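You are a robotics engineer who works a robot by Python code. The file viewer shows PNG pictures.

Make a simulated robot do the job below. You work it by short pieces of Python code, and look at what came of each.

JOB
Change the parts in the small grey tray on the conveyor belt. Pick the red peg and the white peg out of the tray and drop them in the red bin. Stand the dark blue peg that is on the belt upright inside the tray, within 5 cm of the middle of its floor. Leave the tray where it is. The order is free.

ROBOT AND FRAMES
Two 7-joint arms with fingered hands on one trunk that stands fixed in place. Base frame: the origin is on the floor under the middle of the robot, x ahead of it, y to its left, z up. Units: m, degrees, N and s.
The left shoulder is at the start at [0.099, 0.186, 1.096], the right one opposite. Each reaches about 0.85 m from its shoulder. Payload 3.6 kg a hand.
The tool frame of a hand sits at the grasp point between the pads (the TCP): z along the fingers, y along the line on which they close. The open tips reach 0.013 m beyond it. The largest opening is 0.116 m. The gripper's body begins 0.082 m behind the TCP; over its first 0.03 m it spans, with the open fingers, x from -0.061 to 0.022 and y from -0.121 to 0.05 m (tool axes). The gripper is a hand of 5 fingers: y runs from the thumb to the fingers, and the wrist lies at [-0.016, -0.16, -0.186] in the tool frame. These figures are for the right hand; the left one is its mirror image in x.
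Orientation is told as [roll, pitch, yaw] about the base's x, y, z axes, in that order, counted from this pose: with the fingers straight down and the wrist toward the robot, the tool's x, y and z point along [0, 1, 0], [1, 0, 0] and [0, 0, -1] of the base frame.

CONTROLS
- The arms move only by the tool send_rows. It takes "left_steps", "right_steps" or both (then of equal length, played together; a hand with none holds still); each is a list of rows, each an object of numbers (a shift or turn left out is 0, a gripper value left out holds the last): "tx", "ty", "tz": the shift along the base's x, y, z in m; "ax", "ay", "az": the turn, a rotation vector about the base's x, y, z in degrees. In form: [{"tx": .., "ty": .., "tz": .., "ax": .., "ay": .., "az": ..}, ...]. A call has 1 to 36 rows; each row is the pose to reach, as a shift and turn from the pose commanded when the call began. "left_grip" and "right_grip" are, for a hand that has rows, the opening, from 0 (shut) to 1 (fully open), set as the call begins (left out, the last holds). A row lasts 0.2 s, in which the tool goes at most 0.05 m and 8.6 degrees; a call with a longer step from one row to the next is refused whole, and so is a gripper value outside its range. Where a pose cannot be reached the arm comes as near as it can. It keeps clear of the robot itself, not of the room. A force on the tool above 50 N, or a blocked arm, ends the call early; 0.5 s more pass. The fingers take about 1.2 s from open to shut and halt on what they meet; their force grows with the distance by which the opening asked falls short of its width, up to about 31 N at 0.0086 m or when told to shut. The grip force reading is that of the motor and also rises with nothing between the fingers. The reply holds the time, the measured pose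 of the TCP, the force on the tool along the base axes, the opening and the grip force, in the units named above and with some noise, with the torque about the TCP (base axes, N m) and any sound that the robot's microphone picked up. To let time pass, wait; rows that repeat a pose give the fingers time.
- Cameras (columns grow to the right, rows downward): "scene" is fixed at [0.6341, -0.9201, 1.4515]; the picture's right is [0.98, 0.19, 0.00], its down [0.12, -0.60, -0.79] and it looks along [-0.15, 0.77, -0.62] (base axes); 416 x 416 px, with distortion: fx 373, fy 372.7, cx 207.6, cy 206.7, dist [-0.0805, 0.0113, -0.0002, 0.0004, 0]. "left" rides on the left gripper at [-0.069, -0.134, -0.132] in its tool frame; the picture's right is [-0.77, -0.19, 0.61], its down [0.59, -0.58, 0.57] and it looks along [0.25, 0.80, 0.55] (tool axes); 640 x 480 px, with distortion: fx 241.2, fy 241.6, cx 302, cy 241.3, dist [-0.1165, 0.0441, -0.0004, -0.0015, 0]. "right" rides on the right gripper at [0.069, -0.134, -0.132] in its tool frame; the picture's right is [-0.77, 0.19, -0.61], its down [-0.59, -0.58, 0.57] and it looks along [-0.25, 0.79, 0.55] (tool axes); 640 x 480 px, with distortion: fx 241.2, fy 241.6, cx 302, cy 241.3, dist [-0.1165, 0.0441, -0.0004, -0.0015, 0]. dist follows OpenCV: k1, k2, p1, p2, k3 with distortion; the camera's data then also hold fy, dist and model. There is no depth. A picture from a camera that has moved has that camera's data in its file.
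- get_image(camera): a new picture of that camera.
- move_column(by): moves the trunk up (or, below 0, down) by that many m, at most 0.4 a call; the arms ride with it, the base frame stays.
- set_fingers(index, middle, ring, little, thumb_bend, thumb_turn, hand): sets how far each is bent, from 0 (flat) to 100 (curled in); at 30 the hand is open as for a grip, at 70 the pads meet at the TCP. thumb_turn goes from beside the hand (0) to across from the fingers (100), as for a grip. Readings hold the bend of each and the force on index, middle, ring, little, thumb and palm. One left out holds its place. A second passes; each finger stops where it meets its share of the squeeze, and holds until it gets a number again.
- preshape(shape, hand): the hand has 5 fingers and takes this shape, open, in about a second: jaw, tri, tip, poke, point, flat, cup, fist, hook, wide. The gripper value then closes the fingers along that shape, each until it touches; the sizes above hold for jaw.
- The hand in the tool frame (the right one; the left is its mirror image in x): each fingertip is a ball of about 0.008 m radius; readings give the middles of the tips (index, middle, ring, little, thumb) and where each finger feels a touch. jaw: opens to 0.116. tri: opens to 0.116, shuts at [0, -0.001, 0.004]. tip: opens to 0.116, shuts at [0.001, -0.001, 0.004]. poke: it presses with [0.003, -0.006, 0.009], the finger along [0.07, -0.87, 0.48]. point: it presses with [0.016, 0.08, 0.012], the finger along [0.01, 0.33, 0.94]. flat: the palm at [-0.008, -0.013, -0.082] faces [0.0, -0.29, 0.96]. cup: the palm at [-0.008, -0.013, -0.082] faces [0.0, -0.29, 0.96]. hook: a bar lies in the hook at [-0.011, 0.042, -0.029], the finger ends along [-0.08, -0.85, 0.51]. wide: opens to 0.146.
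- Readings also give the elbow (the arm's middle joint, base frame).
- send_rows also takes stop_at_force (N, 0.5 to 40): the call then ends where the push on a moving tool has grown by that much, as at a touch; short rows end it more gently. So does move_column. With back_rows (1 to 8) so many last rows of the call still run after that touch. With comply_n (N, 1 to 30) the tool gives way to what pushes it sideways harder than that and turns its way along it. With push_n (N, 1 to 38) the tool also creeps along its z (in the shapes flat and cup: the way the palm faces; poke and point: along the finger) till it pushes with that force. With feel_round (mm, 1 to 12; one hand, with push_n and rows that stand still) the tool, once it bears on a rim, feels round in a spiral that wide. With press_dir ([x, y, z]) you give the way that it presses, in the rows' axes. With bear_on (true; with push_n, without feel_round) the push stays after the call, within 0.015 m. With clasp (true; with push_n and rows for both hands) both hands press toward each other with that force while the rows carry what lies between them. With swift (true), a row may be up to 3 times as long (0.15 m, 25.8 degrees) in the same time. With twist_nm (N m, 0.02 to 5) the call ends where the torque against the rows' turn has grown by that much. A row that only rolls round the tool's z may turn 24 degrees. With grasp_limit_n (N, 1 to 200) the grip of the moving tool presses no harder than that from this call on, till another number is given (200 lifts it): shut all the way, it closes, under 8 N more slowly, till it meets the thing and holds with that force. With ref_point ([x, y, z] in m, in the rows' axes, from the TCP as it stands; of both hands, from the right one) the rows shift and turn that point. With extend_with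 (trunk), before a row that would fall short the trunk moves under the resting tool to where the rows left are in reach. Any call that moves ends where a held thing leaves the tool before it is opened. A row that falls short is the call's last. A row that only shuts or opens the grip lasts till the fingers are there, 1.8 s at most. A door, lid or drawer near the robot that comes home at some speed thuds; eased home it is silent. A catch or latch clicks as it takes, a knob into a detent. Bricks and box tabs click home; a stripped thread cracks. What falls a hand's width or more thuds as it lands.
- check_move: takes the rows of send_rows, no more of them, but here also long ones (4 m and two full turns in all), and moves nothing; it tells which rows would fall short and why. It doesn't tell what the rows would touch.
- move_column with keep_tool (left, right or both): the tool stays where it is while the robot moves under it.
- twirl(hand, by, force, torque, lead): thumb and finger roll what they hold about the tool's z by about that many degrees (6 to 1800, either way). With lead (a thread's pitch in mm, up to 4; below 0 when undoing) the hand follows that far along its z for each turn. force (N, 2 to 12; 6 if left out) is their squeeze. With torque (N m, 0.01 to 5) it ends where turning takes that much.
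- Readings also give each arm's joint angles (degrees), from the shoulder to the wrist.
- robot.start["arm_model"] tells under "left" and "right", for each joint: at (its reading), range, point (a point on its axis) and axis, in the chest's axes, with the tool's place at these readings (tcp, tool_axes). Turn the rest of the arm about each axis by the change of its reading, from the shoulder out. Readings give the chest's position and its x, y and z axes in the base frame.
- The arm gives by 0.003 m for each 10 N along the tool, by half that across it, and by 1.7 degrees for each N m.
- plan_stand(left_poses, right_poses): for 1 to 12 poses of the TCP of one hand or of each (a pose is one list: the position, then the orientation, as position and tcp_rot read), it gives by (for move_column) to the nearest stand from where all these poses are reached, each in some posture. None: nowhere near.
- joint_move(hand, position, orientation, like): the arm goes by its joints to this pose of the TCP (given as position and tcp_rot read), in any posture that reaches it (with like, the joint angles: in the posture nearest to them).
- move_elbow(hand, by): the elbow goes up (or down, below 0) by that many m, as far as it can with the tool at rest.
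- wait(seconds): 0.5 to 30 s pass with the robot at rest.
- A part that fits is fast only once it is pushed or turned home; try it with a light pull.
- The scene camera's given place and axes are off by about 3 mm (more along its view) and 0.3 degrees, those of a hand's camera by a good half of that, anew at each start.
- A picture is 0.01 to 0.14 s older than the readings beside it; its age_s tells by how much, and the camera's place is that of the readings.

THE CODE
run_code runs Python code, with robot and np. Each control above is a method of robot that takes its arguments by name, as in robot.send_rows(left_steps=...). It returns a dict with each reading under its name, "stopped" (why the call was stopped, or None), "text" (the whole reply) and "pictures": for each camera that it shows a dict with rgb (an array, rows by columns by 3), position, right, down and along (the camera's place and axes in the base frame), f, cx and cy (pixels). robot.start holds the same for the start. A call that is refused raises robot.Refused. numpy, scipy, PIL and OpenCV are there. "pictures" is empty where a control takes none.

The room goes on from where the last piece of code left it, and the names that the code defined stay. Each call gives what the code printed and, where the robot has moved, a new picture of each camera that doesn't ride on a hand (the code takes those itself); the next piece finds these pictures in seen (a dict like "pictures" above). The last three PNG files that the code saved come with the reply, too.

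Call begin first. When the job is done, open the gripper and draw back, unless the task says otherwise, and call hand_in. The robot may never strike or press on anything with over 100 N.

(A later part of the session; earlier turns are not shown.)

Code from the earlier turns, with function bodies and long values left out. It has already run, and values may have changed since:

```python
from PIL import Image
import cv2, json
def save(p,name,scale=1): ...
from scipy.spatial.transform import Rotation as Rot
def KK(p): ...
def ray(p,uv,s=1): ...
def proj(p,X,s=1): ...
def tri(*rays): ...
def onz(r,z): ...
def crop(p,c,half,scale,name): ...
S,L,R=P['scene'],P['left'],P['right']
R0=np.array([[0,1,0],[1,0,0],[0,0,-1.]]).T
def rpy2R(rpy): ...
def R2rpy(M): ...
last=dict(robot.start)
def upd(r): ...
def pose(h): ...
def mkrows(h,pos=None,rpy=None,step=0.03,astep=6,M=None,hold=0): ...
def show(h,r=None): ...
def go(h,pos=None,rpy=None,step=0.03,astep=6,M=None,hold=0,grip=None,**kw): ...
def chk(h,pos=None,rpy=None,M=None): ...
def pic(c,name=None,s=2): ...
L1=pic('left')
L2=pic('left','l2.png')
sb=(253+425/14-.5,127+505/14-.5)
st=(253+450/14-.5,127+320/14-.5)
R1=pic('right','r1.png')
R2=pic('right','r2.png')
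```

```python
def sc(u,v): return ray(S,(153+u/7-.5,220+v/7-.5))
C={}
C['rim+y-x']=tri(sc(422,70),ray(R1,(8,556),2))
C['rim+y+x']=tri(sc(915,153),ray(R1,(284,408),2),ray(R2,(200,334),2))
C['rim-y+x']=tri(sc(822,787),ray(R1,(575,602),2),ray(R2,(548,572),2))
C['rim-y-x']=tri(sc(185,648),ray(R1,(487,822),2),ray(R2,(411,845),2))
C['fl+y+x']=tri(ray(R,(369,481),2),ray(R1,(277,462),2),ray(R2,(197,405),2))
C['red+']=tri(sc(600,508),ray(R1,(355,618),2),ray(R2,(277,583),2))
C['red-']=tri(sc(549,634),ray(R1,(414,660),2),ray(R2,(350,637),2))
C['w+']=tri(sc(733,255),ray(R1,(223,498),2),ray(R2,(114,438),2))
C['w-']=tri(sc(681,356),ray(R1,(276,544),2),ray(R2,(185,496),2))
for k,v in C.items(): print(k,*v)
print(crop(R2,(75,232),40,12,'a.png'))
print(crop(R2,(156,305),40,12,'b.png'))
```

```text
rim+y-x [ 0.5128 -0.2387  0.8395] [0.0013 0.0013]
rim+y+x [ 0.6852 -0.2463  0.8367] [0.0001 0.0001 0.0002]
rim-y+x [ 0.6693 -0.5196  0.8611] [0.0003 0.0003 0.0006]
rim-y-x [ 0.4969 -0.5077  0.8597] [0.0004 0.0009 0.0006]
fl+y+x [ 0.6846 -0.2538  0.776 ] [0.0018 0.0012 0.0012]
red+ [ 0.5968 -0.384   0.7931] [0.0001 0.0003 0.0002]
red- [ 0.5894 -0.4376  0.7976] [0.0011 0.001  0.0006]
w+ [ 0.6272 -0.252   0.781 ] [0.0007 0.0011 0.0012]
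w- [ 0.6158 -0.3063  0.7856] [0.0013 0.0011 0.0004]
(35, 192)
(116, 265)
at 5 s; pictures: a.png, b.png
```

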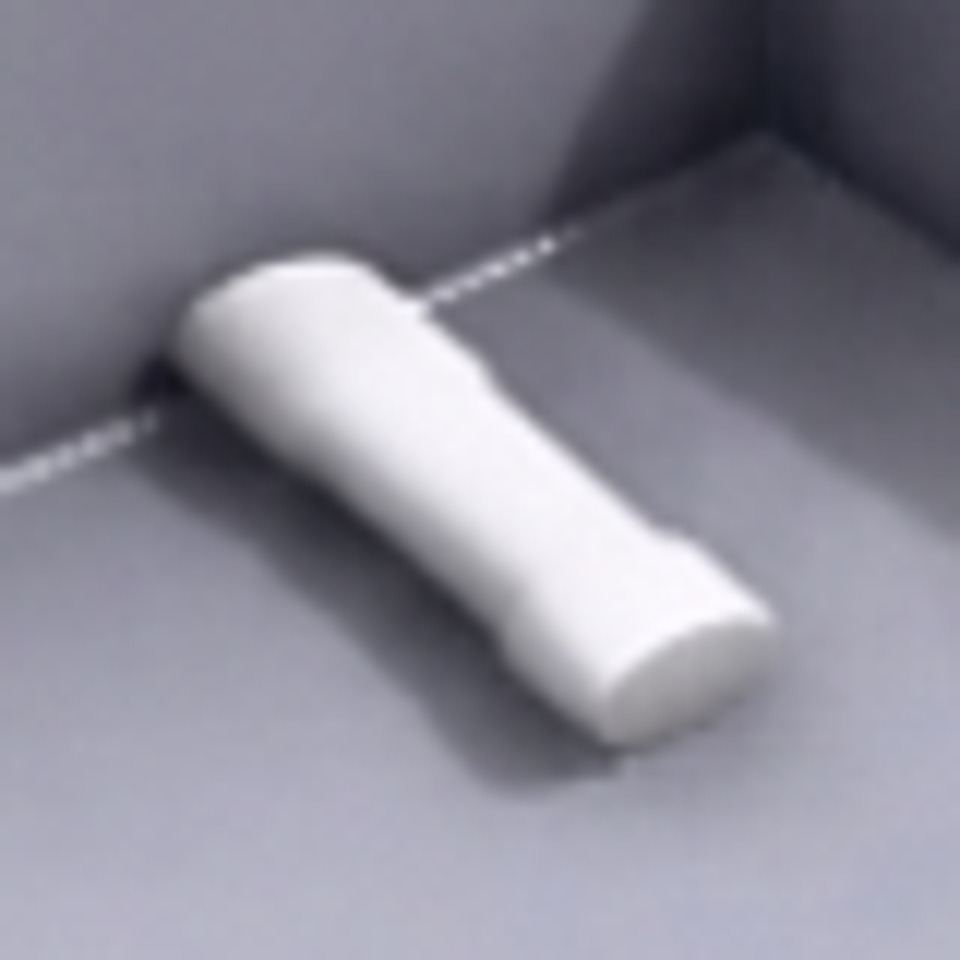

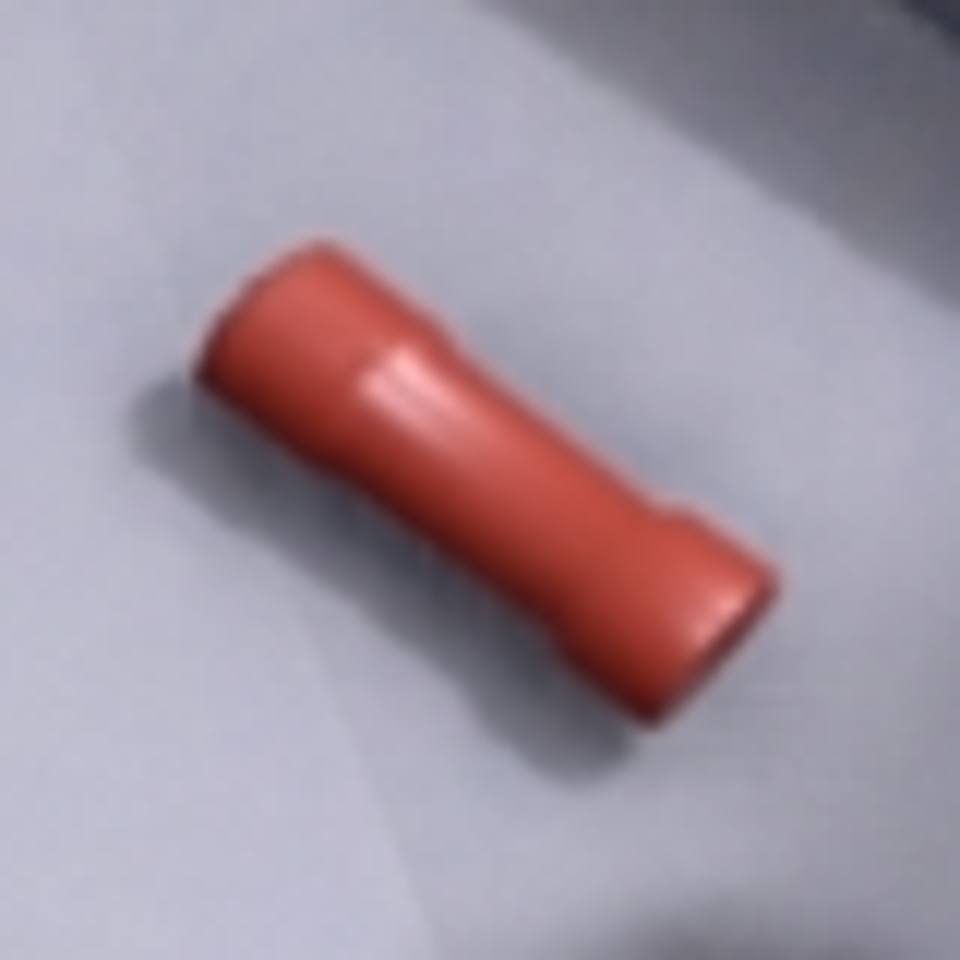

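```python
def grip(h,g,n=1,**kw):
    r=upd(robot.send_rows(**{h+'_steps':[{}]*n,h+'_grip':g},**kw)); return r
r=upd(robot.preshape(shape='tri',hand='right')); print(r['right_fingertips'],r['right_bend'])
ims=[]
for g in [1,0.6,0.4,0.25,0.15]:
    r=grip('right',g,3); print(g,r['right_finger_gap'],r['right_fingertips'],r['right_bend'])
    p=pic('scene'); ims.append(np.array(Image.fromarray(p['rgb']).crop((140,170,300,330)).resize((480,480),Image.BICUBIC)))
ims.append(ims[-1]*0)
Image.fromarray(np.vstack([np.hstack(ims[:3]),np.hstack(ims[3:])])).save('a.png')
pic('right','r.png');
```

```text
[[0.0099, 0.0663, 0.0054], [-0.0099, 0.066, 0.0047], [-0.0261, -0.0248, -0.0446], [-0.0375, -0.0291, -0.0523], [0.0, -0.0674, 0.0045]] [30.0, 30.0, 91.0, 92.0, 36.0, 98.0]
1 0.116 [[0.0099, 0.0663, 0.0054], [-0.0099, 0.066, 0.0047], [-0.025, -0.0267, -0.0508], [-0.0373, -0.0279, -0.0591], [0.0, -0.0674, 0.0045]] [30.0, 30.0, 95.0, 96.0, 30.0, 98.0]
0.6 0.0694 [[0.0094, 0.0423, 0.005], [-0.0099, 0.0415, 0.0043], [-0.0267, -0.0267, -0.0511], [-0.0371, -0.0288, -0.0604], [0.0002, -0.0435, 0.0049]] [46.0, 46.0, 95.0, 96.0, 46.0, 99.0]
0.4 0.0464 [[0.0087, 0.0307, 0.005], [-0.0094, 0.031, 0.0036], [-0.0253, -0.0271, -0.0516], [-0.0356, -0.0292, -0.0607], [0.0001, -0.0326, 0.0054]] [54.0, 54.0, 95.0, 96.0, 54.0, 100.0]
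0.25 0.0298 [[0.0093, 0.0219, 0.0044], [-0.0094, 0.0224, 0.003], [-0.0261, -0.027, -0.0513], [-0.0373, -0.0293, -0.0594], [0.0003, -0.0229, 0.0048]] [60.0, 60.0, 95.0, 96.0, 60.0, 100.0]
0.15 0.0143 [[0.0086, 0.0159, 0.0052], [-0.0084, 0.016, 0.0052], [-0.0261, -0.027, -0.0513], [-0.0373, -0.0293, -0.0594], [0.0014, -0.0167, 0.0033]] [64.0, 65.0, 95.0, 96.0, 65.0, 100.0]
at 13 s; pictures: scene, a.png, r.png
```

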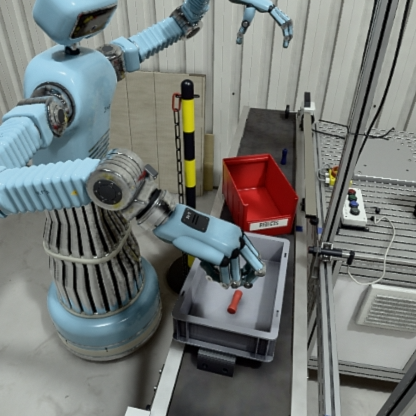

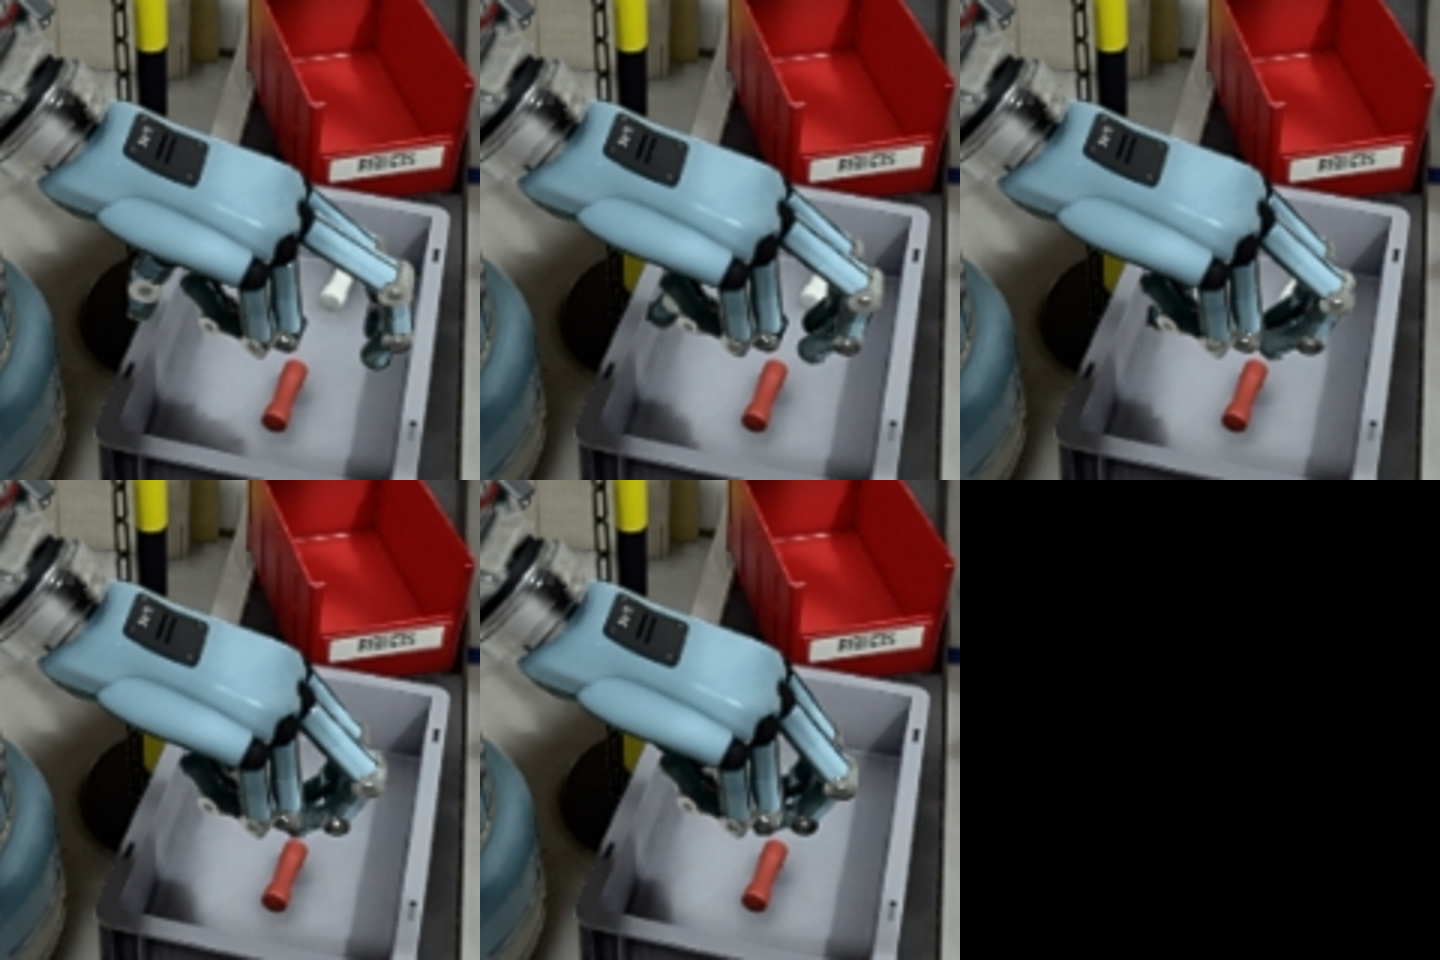

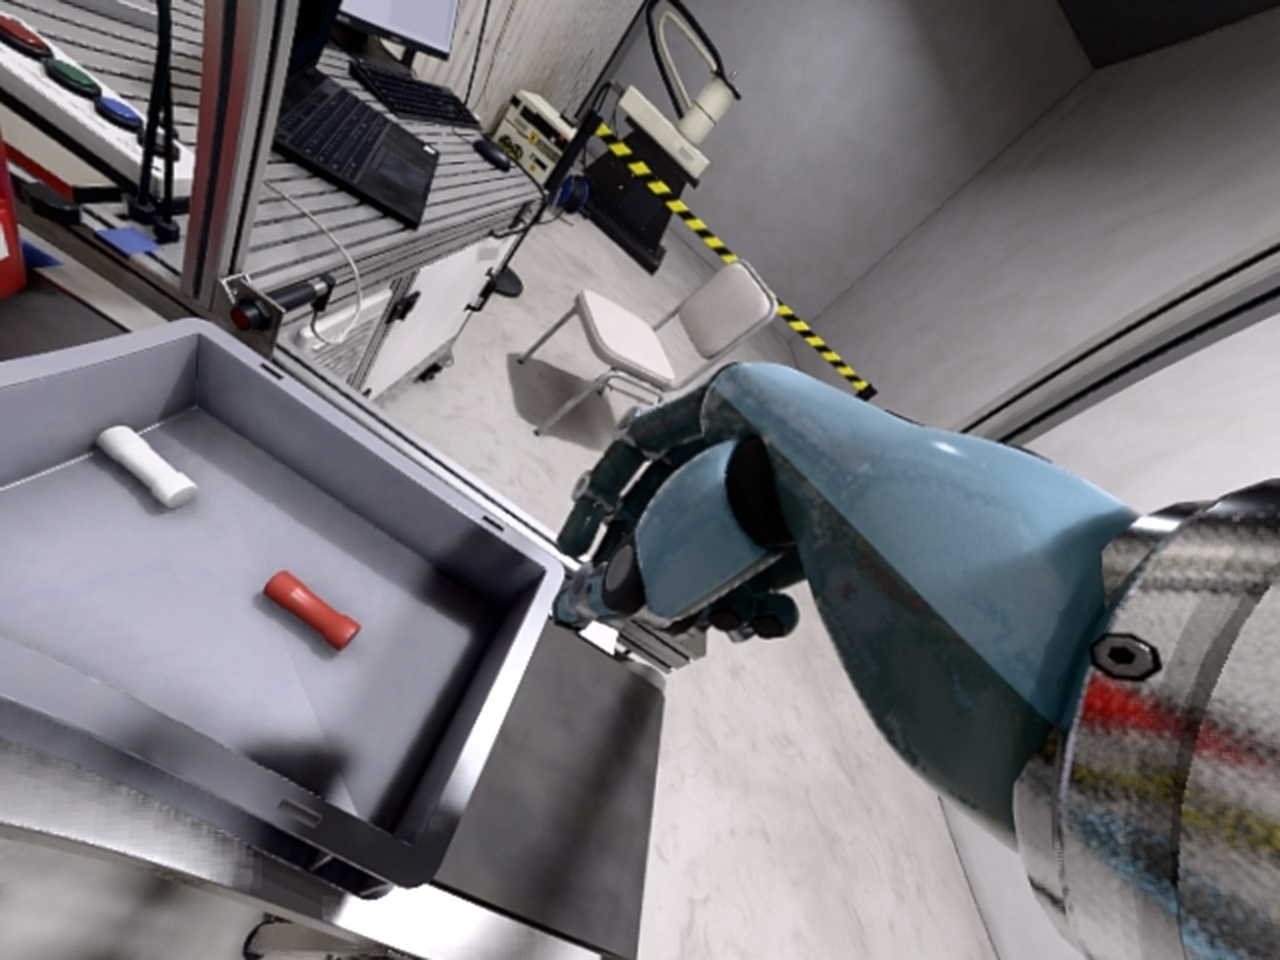

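```python
def ony(r,y):
    o,d=r; return o+d*(y-o[1])/d[1]
p0,_=pose('right')
for n,uv in [('g1 pip',(413,290)),('g1 dip',(410,340)),('g1 tip',(376,355)),('g.6 pip',(882-480,295)),('g.6 dip',(860-480,348)),('g.4 pip',(1355-960,298)),('g.4 pip c',(1338-960,298)),('g.4 dip',(1322-960,348)),('g.25 pip',(387,778-480)),('g.25 dip',(350,828-480)),('mcp',(305,215))]:
    print(n,ony(ray(S,(140+uv[0]/3-.5,170+uv[1]/3-.5)),p0[1]-0.0095)-p0)
grip('right',0.35,3)
p=pic('scene'); crop(p,(230,255),50,10,'a.png')
print(proj(p,[p0+np.array([t[1],t[0],-t[2]]) for t in last['right_fingertips']]))
```

```text
g1 pip [ 0.0794 -0.0095  0.0538]
g1 dip [ 0.0824 -0.0095  0.0151]
g1 tip [ 0.0657 -0.0095 -0.0011]
g.6 pip [ 0.0743 -0.0095  0.049 ]
g.6 dip [ 0.0672 -0.0095  0.0051]
g.4 pip [ 0.071  -0.0095  0.046 ]
g.4 pip c [ 0.0623 -0.0095  0.0442]
g.4 dip [ 0.0576 -0.0095  0.003 ]
g.25 pip [ 0.0669 -0.0095  0.0452]
g.25 dip [ 0.0511 -0.0095  0.0015]
mcp [ 0.0207 -0.0095  0.0964]
[[243.3935 276.8378]
 [241.5232 286.0909]
 [207.7763 265.317 ]
 [204.8696 266.7573]
 [209.9245 277.2545]]
at 14 s; pictures: scene, a.png
```

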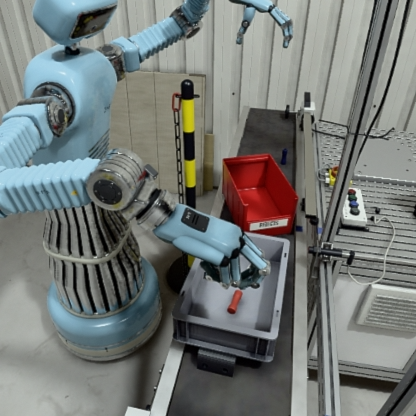

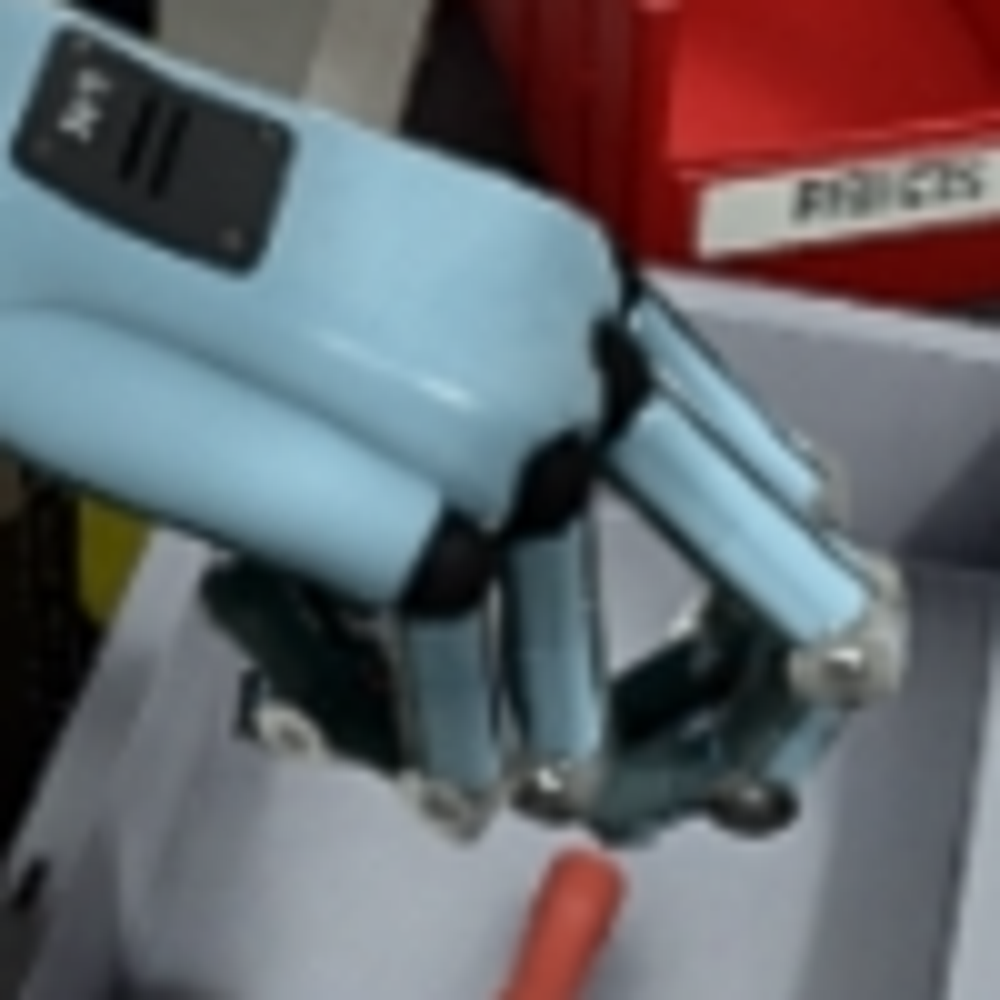

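```python
def Rb(ax,a): return Rot.from_euler(ax,a,degrees=True).as_matrix()
Rtilt=Rb('x',-4.7); nrm=Rtilt@[0,0,1]
red=(C['red+'][0]+C['red-'][0])/2
Mred=Rtilt@Rb('z',-8)@R0
print(red,nrm,R2rpy(Mred))
chk('right',red+nrm*0.004,M=Mred)
go('right',red+nrm*0.11,M=Mred,step=0.02,grip=0.38)
R3=pic('right')
go('right',red+nrm*0.05,M=Mred,step=0.015,stop_at_force=4)
R4=pic('right')
def mark(p,pts,name,s=2,box=None):
    im=np.array(Image.fromarray(p['rgb']).resize((p['rgb'].shape[1]*s,p['rgb'].shape[0]*s),Image.BICUBIC))
    for uv in proj(p,np.array(pts),s):
        cv2.drawMarker(im,(int(round(uv[0])),int(round(uv[1]))),(0,255,0),cv2.MARKER_CROSS,10,1)
    if box: im=im[box[1]*s:box[3]*s,box[0]*s:box[2]*s]
    Image.fromarray(im).save(name)
def tips(h):
    p,M=pose(h); return [p+M@np.array(t) for t in last[h+'_fingertips']]
mark(R3,[C['red+'][0],C['red-'][0],C['w+'][0],C['w-'][0]],'a.png',2)
mark(R4,[C['red+'][0],C['red-'][0],C['w+'][0],C['w-'][0]]+tips('right'),'b.png',3,(0,150,420,450))
```

```text
[ 0.5931 -0.4108  0.7953] [0.     0.0819 0.9966] [-4.6545 -0.6534 -7.9734]
every row is in reach
right fingertips at the last pose, as now bent (base frame): [[0.62, -0.405, 0.793], [0.617, -0.424, 0.795], [0.561, -0.428, 0.852], [0.557, -0.438, 0.862], [0.562, -0.407, 0.794]]
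right t 15.9 stop None pos [0.5907, -0.4007, 0.9042] rot [-4.7, -0.6, -8.1] F [-0.1, 0.6, 0.2] gap 0.0439 gf 0.0 ff [0.0, 0.0, 0.1, 0.0, 0.1, 0.0] q [28.7, 85.6, -11.0, 110.0, 53.5, -61.1, 42.6] elb [0.1647, -0.4944, 1.0566]
   > right joints allow a turn about the tool's z of: [120.0, -80.0]
right t 18.7 stop None pos [0.594, -0.4073, 0.845] rot [-4.7, -0.5, -8.1] F [0.6, 0.0, 0.7] gap 0.0439 gf 0.1 ff [0.1, 0.0, 0.0, 0.0, 0.0, 0.0] q [24.7, 80.5, -13.7, 107.8, 46.1, -56.0, 43.4] elb [0.1629, -0.4898, 1.0259]
   > right joints allow a turn about the tool's z of: [60.0, -20.0]
at 19 s; pictures: scene, a.png, b.png
```

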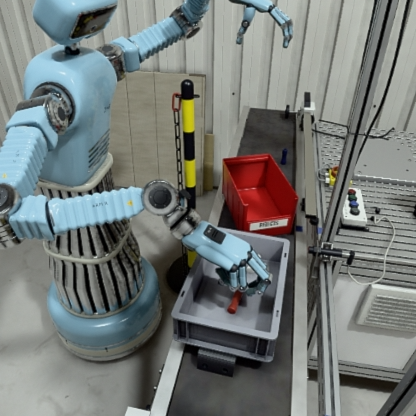

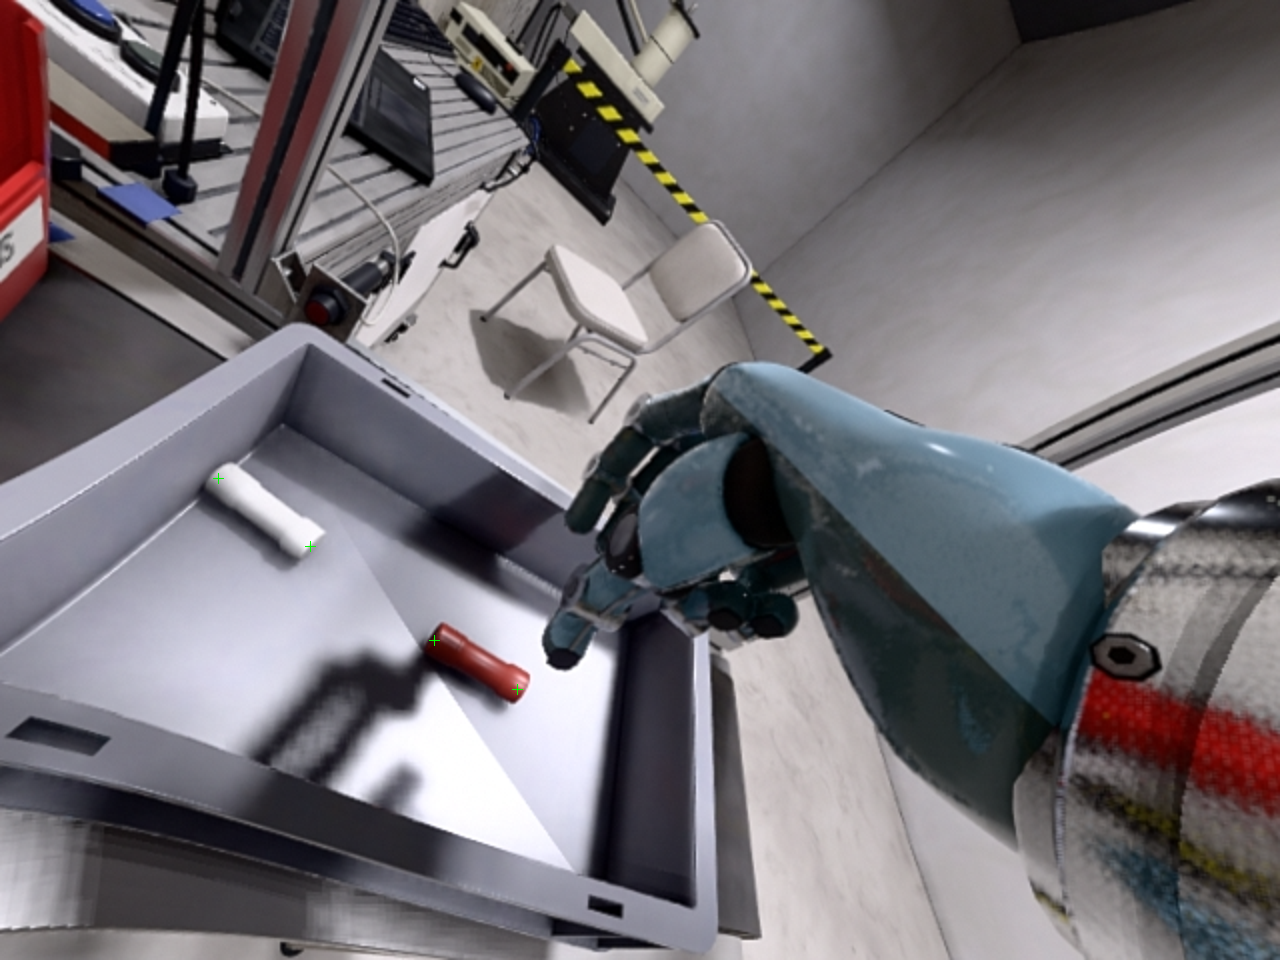

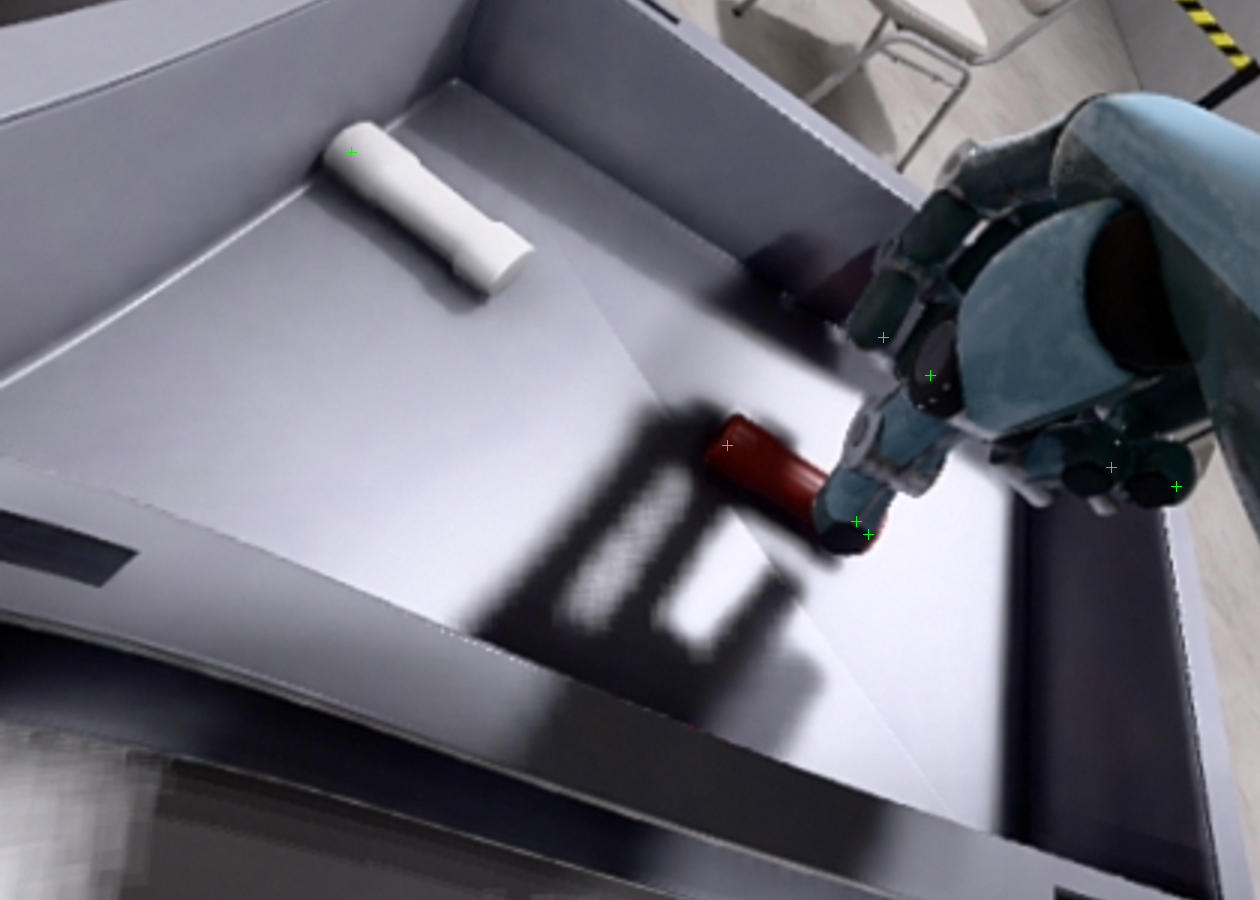

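```python
go('right',red+nrm*0.015,M=Mred,step=0.008,stop_at_force=3)
go('right',red+nrm*0.0045,M=Mred,step=0.002,stop_at_force=2.5,hold=2)
R5=pic('right')
mark(R5,[C['red+'][0],C['red-'][0]]+tips('right'),'b.png',5,(180,190,380,390))
crop(pic('scene'),(230,280),55,9,'a.png')
```

```text
right t 20.5 stop None pos [0.5941, -0.4102, 0.8106] rot [-4.7, -0.5, -8.1] F [-0.5, 1.5, -0.4] gap 0.0439 gf 0.1 ff [0.0, 0.1, 0.0, 0.0, 0.0, 0.1] q [22.4, 77.3, -15.2, 106.3, 41.5, -53.1, 43.9] elb [0.1574, -0.4882, 1.005]
   > right joints allow a turn about the tool's z of: [70.0, -20.0]
right t 22.6 stop None pos [0.5917, -0.4104, 0.7997] rot [-4.4, -0.8, -7.5] F [-0.1, 0.8, -0.6] gap 0.0439 gf 0.0 ff [0.1, 0.0, 0.0, 0.0, 0.1, 0.0] q [21.4, 76.4, -15.4, 105.8, 40.3, -51.6, 43.9] elb [0.1601, -0.4879, 0.9996]
   > right joints allow a turn about the tool's z of: [70.0, -20.0]
at 23 s; pictures: scene, b.png, a.png
```

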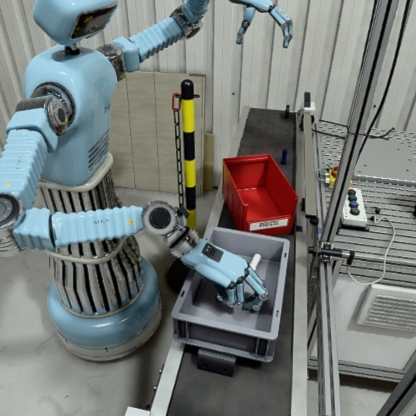

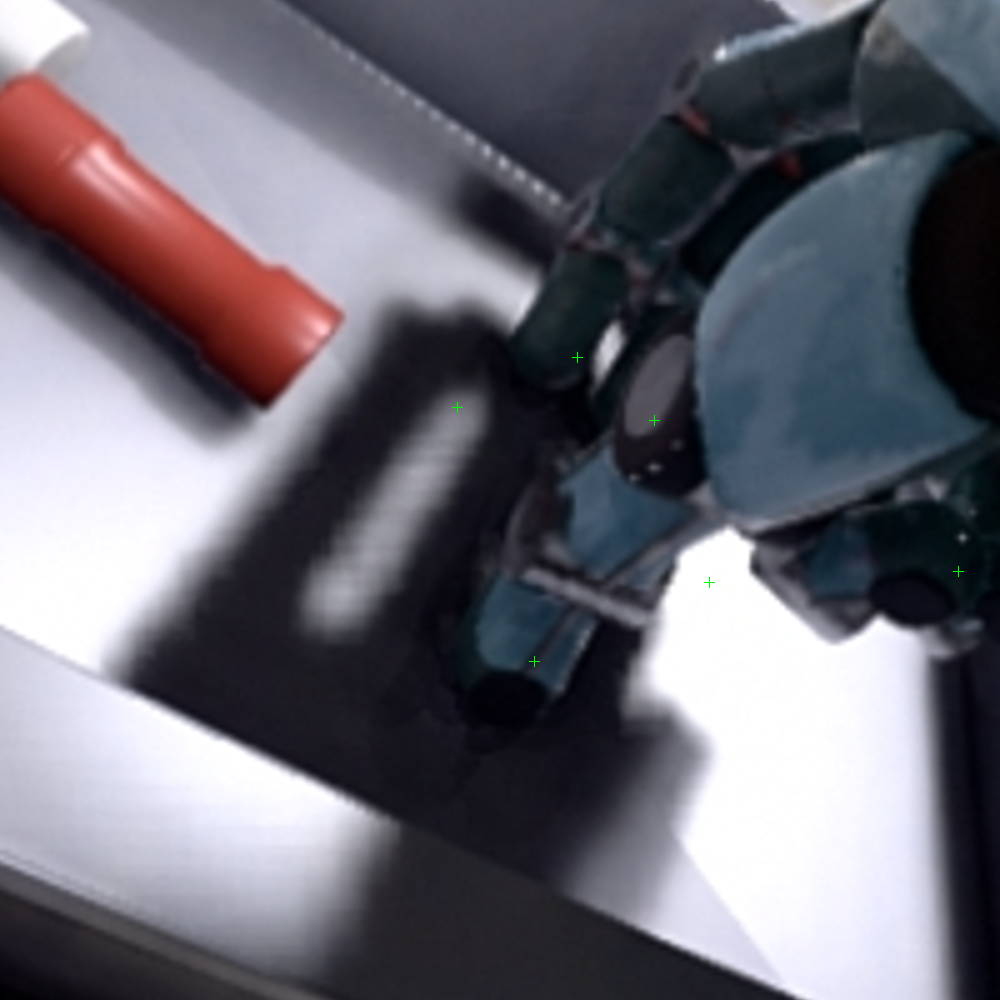

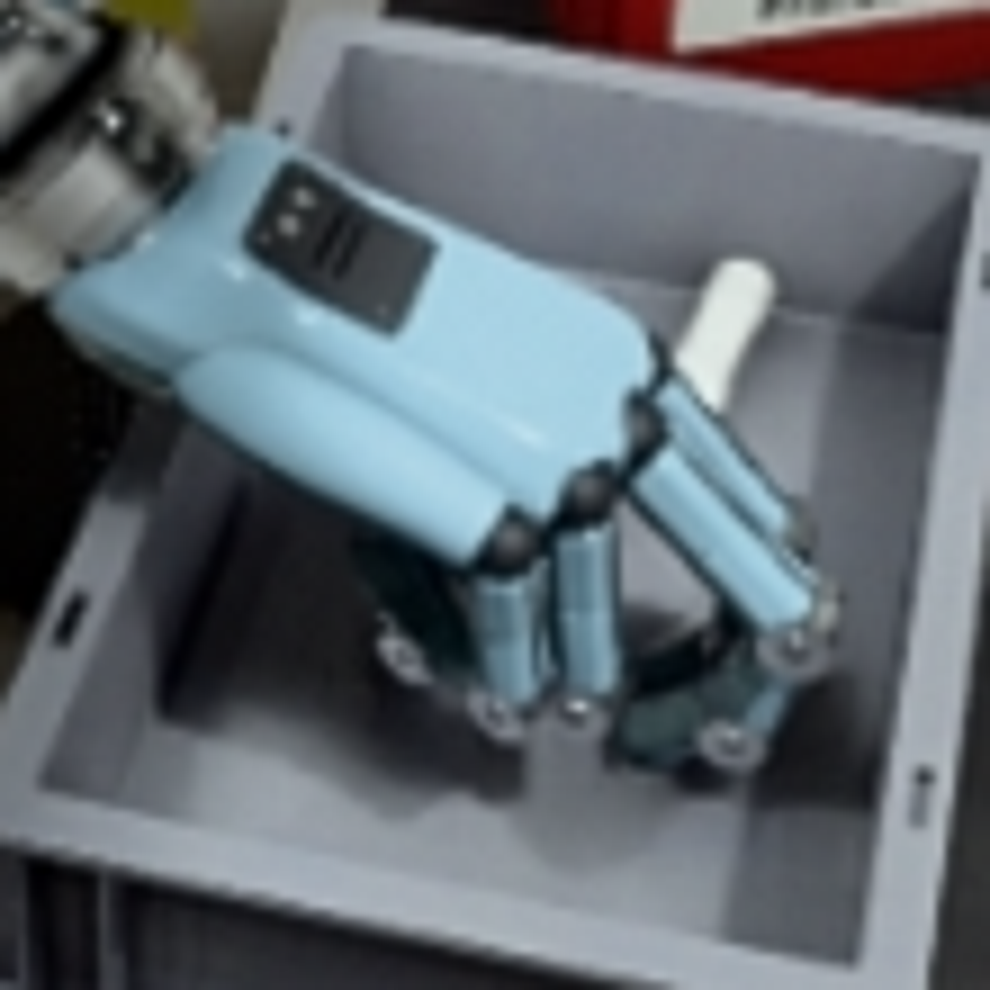

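```python
S5=seen['scene']
pp,MM=pose('right')
def ontoolx(r,x,p,M):
    o,d=r; o2=M.T@(o-p); d2=M.T@d
    return o2+d2*(x-o2[0])/d2[0]
for n,uv,x in [('ring pip c',(577,712),-0.037),('ring low',(577,735),-0.028),('little c',(503,718),-0.053),('mid dip',(733,742),-0.019)]:
    print(n,ontoolx(ray(S5,(175+uv[0]/9-.5,225+uv[1]/9-.5)),x,pp,MM))
go('right',red+nrm*0.06,M=Mred,step=0.01)
R6=pic('right','r.png')
go('right',[0.58,-0.47,0.93],M=Mred,step=0.02)
R7=pic('right','r2.png')
S7=pic('scene');crop(S7,(233,280),60,9,'a.png')
```

```text
ring pip c [-0.037   0.0175 -0.0317]
ring low [-0.028   0.0162 -0.0139]
little c [-0.053   0.0042 -0.0419]
mid dip [-0.019   0.0508 -0.0147]
right t 24.2 stop None pos [0.5932, -0.4058, 0.8554] rot [-4.6, -0.7, -8.1] F [-1.3, 0.3, -0.1] gap 0.0439 gf 0.1 ff [0.0, 0.1, 0.0, 0.1, 0.0, 0.0] q [25.2, 81.8, -13.6, 108.8, 47.0, -56.6, 44.3] elb [0.1631, -0.4927, 1.0358]
   > right joints allow a turn about the tool's z of: [60.0, -20.0]
right t 25.6 stop None pos [0.5807, -0.471, 0.9306] rot [-4.9, -1.0, -7.9] F [-0.9, -0.3, -0.4] gap 0.0439 gf 0.1 ff [0.0, 0.0, 0.0, 0.0, 0.0, 0.0] q [16.1, 95.3, -1.6, 101.8, 67.3, -49.9, 32.2] elb [0.1322, -0.4991, 1.1043]
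   > right joints allow a turn about the tool's z of: [120.0, -70.0]
at 26 s; pictures: scene, r.png, r2.png, a.png
```

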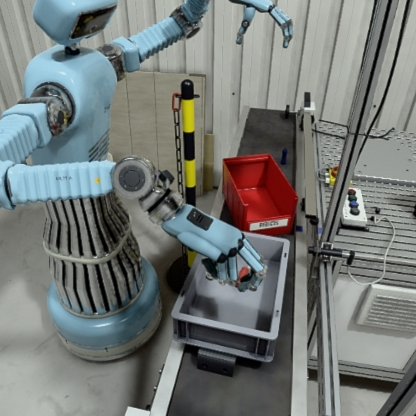

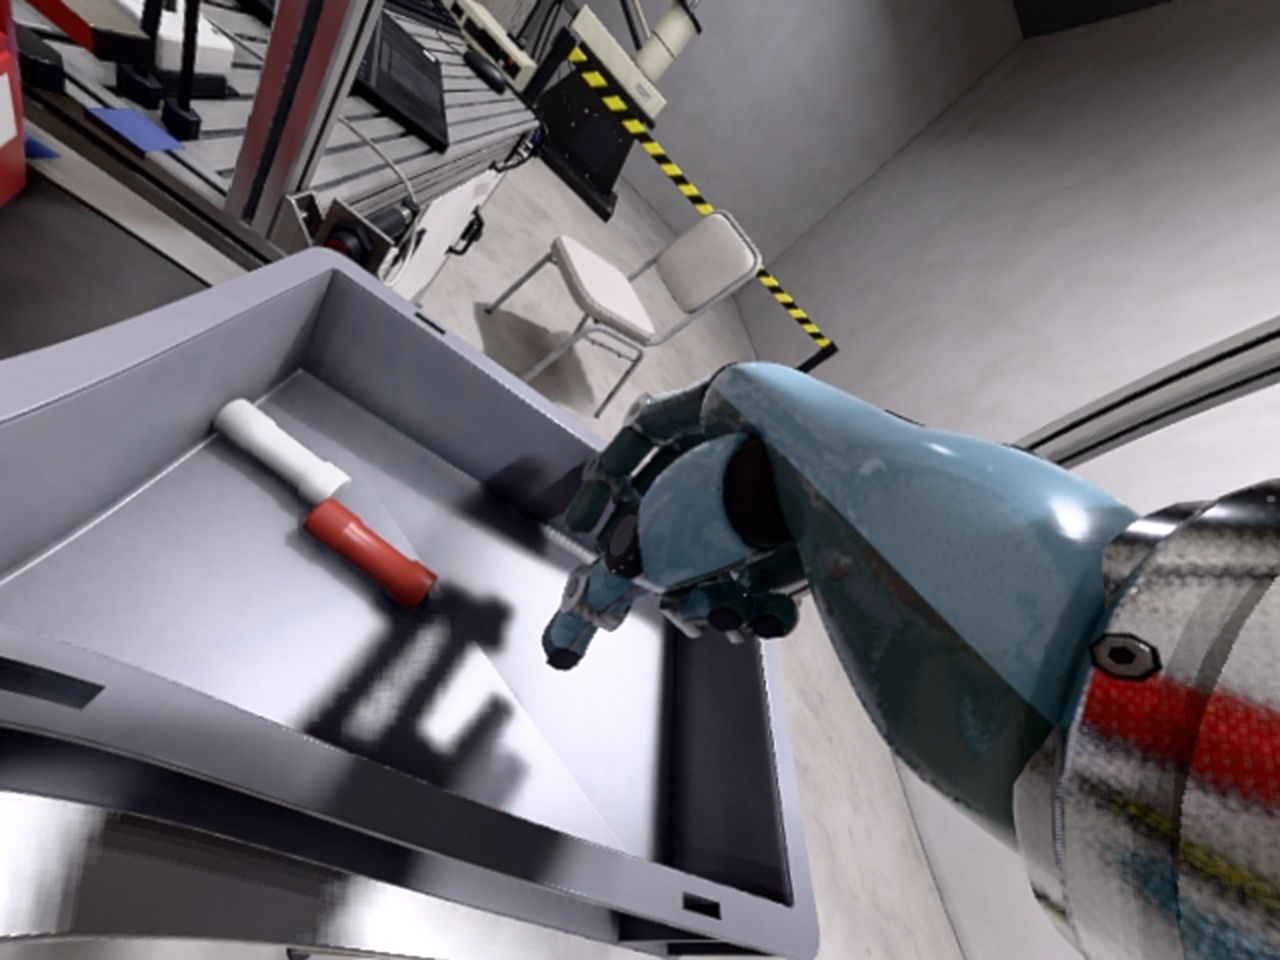

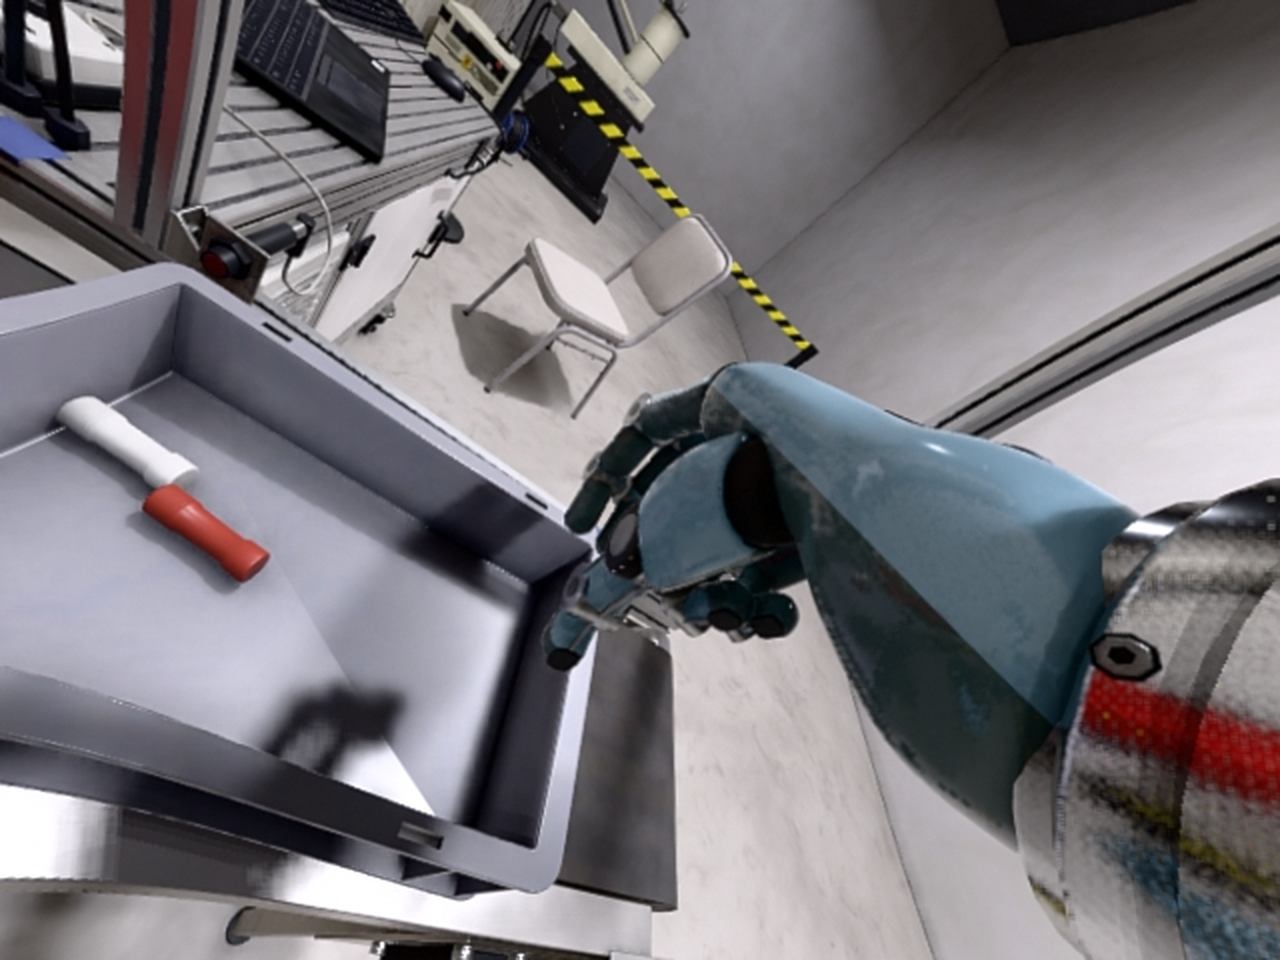

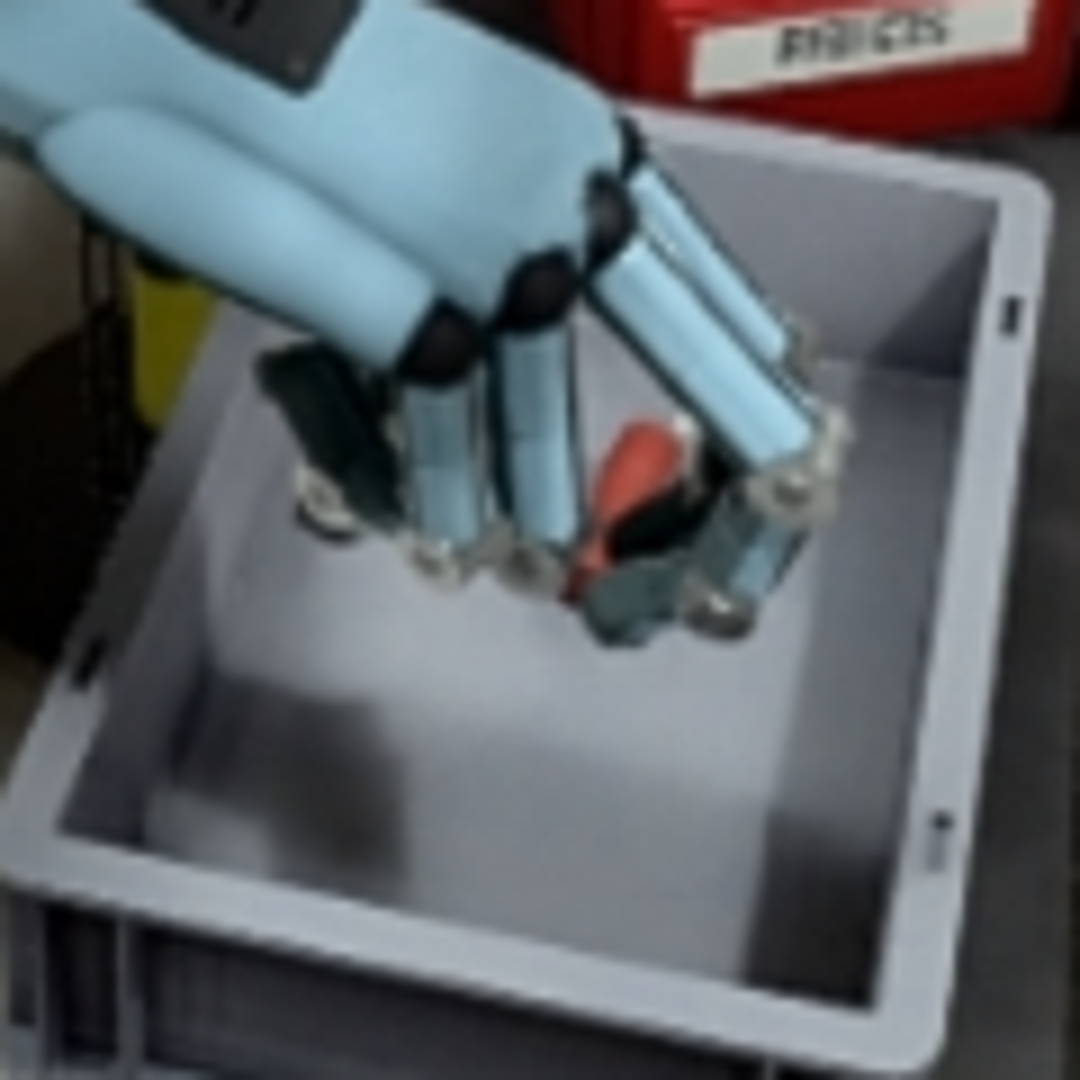

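```python
def cr(p,box,s): return np.array(Image.fromarray(p['rgb']).crop(box).resize(((box[2]-box[0])*s,(box[3]-box[1])*s),Image.BICUBIC))
box=(160,215,310,385)
a,b,c=cr(S,box,4),cr(S5,box,4),cr(S7,box,4)
d=np.clip(128+2*(c.astype(int)-a),0,255).astype(np.uint8)
Image.fromarray(np.hstack([a,c,d])).save('a.png')
pp,MM=pose('right')
def s7(u,v): return ray(S7,(173+u/9-.5,220+v/9-.5))
print(tri(ray(R6,(320,515),2),ray(R7,(157,501),2)))
print(tri(ray(R6,(424,592),2),ray(R7,(256,568),2)))
print(tri(ray(R6,(231,415),2),ray(R7,(75,409),2)))
print(tri(ray(R6,(333,491),2),ray(R7,(181,478),2)))
for nme,a_,b_ in [('+y+x',(1000,200),(181,283)),('-y+x',(878,1010),(592,545)),('-y-x',(60,830),(535,848))]:
    print(nme,tri(s7(*a_),ray(R7,b_,2)))
print(crop(R7,(330,300),80,7,'b.png'))
```

```text
(array([ 0.6021, -0.3045,  0.7871]), array([0.0001, 0.0001]))
(array([ 0.5931, -0.359 ,  0.7886]), array([0.0005, 0.0005]))
(array([ 0.6294, -0.2492,  0.7802]), array([0.0008, 0.0008]))
(array([ 0.6224, -0.3026,  0.7804]), array([0.0008, 0.0008]))
+y+x (array([ 0.6864, -0.2468,  0.8368]), array([0.0007, 0.0007]))
-y+x (array([ 0.671 , -0.5172,  0.8607]), array([0.0017, 0.0017]))
-y-x (array([ 0.4982, -0.5076,  0.8609]), array([0.0012, 0.0012]))
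(250, 220)
at 26 s; pictures: a.png, b.png
```

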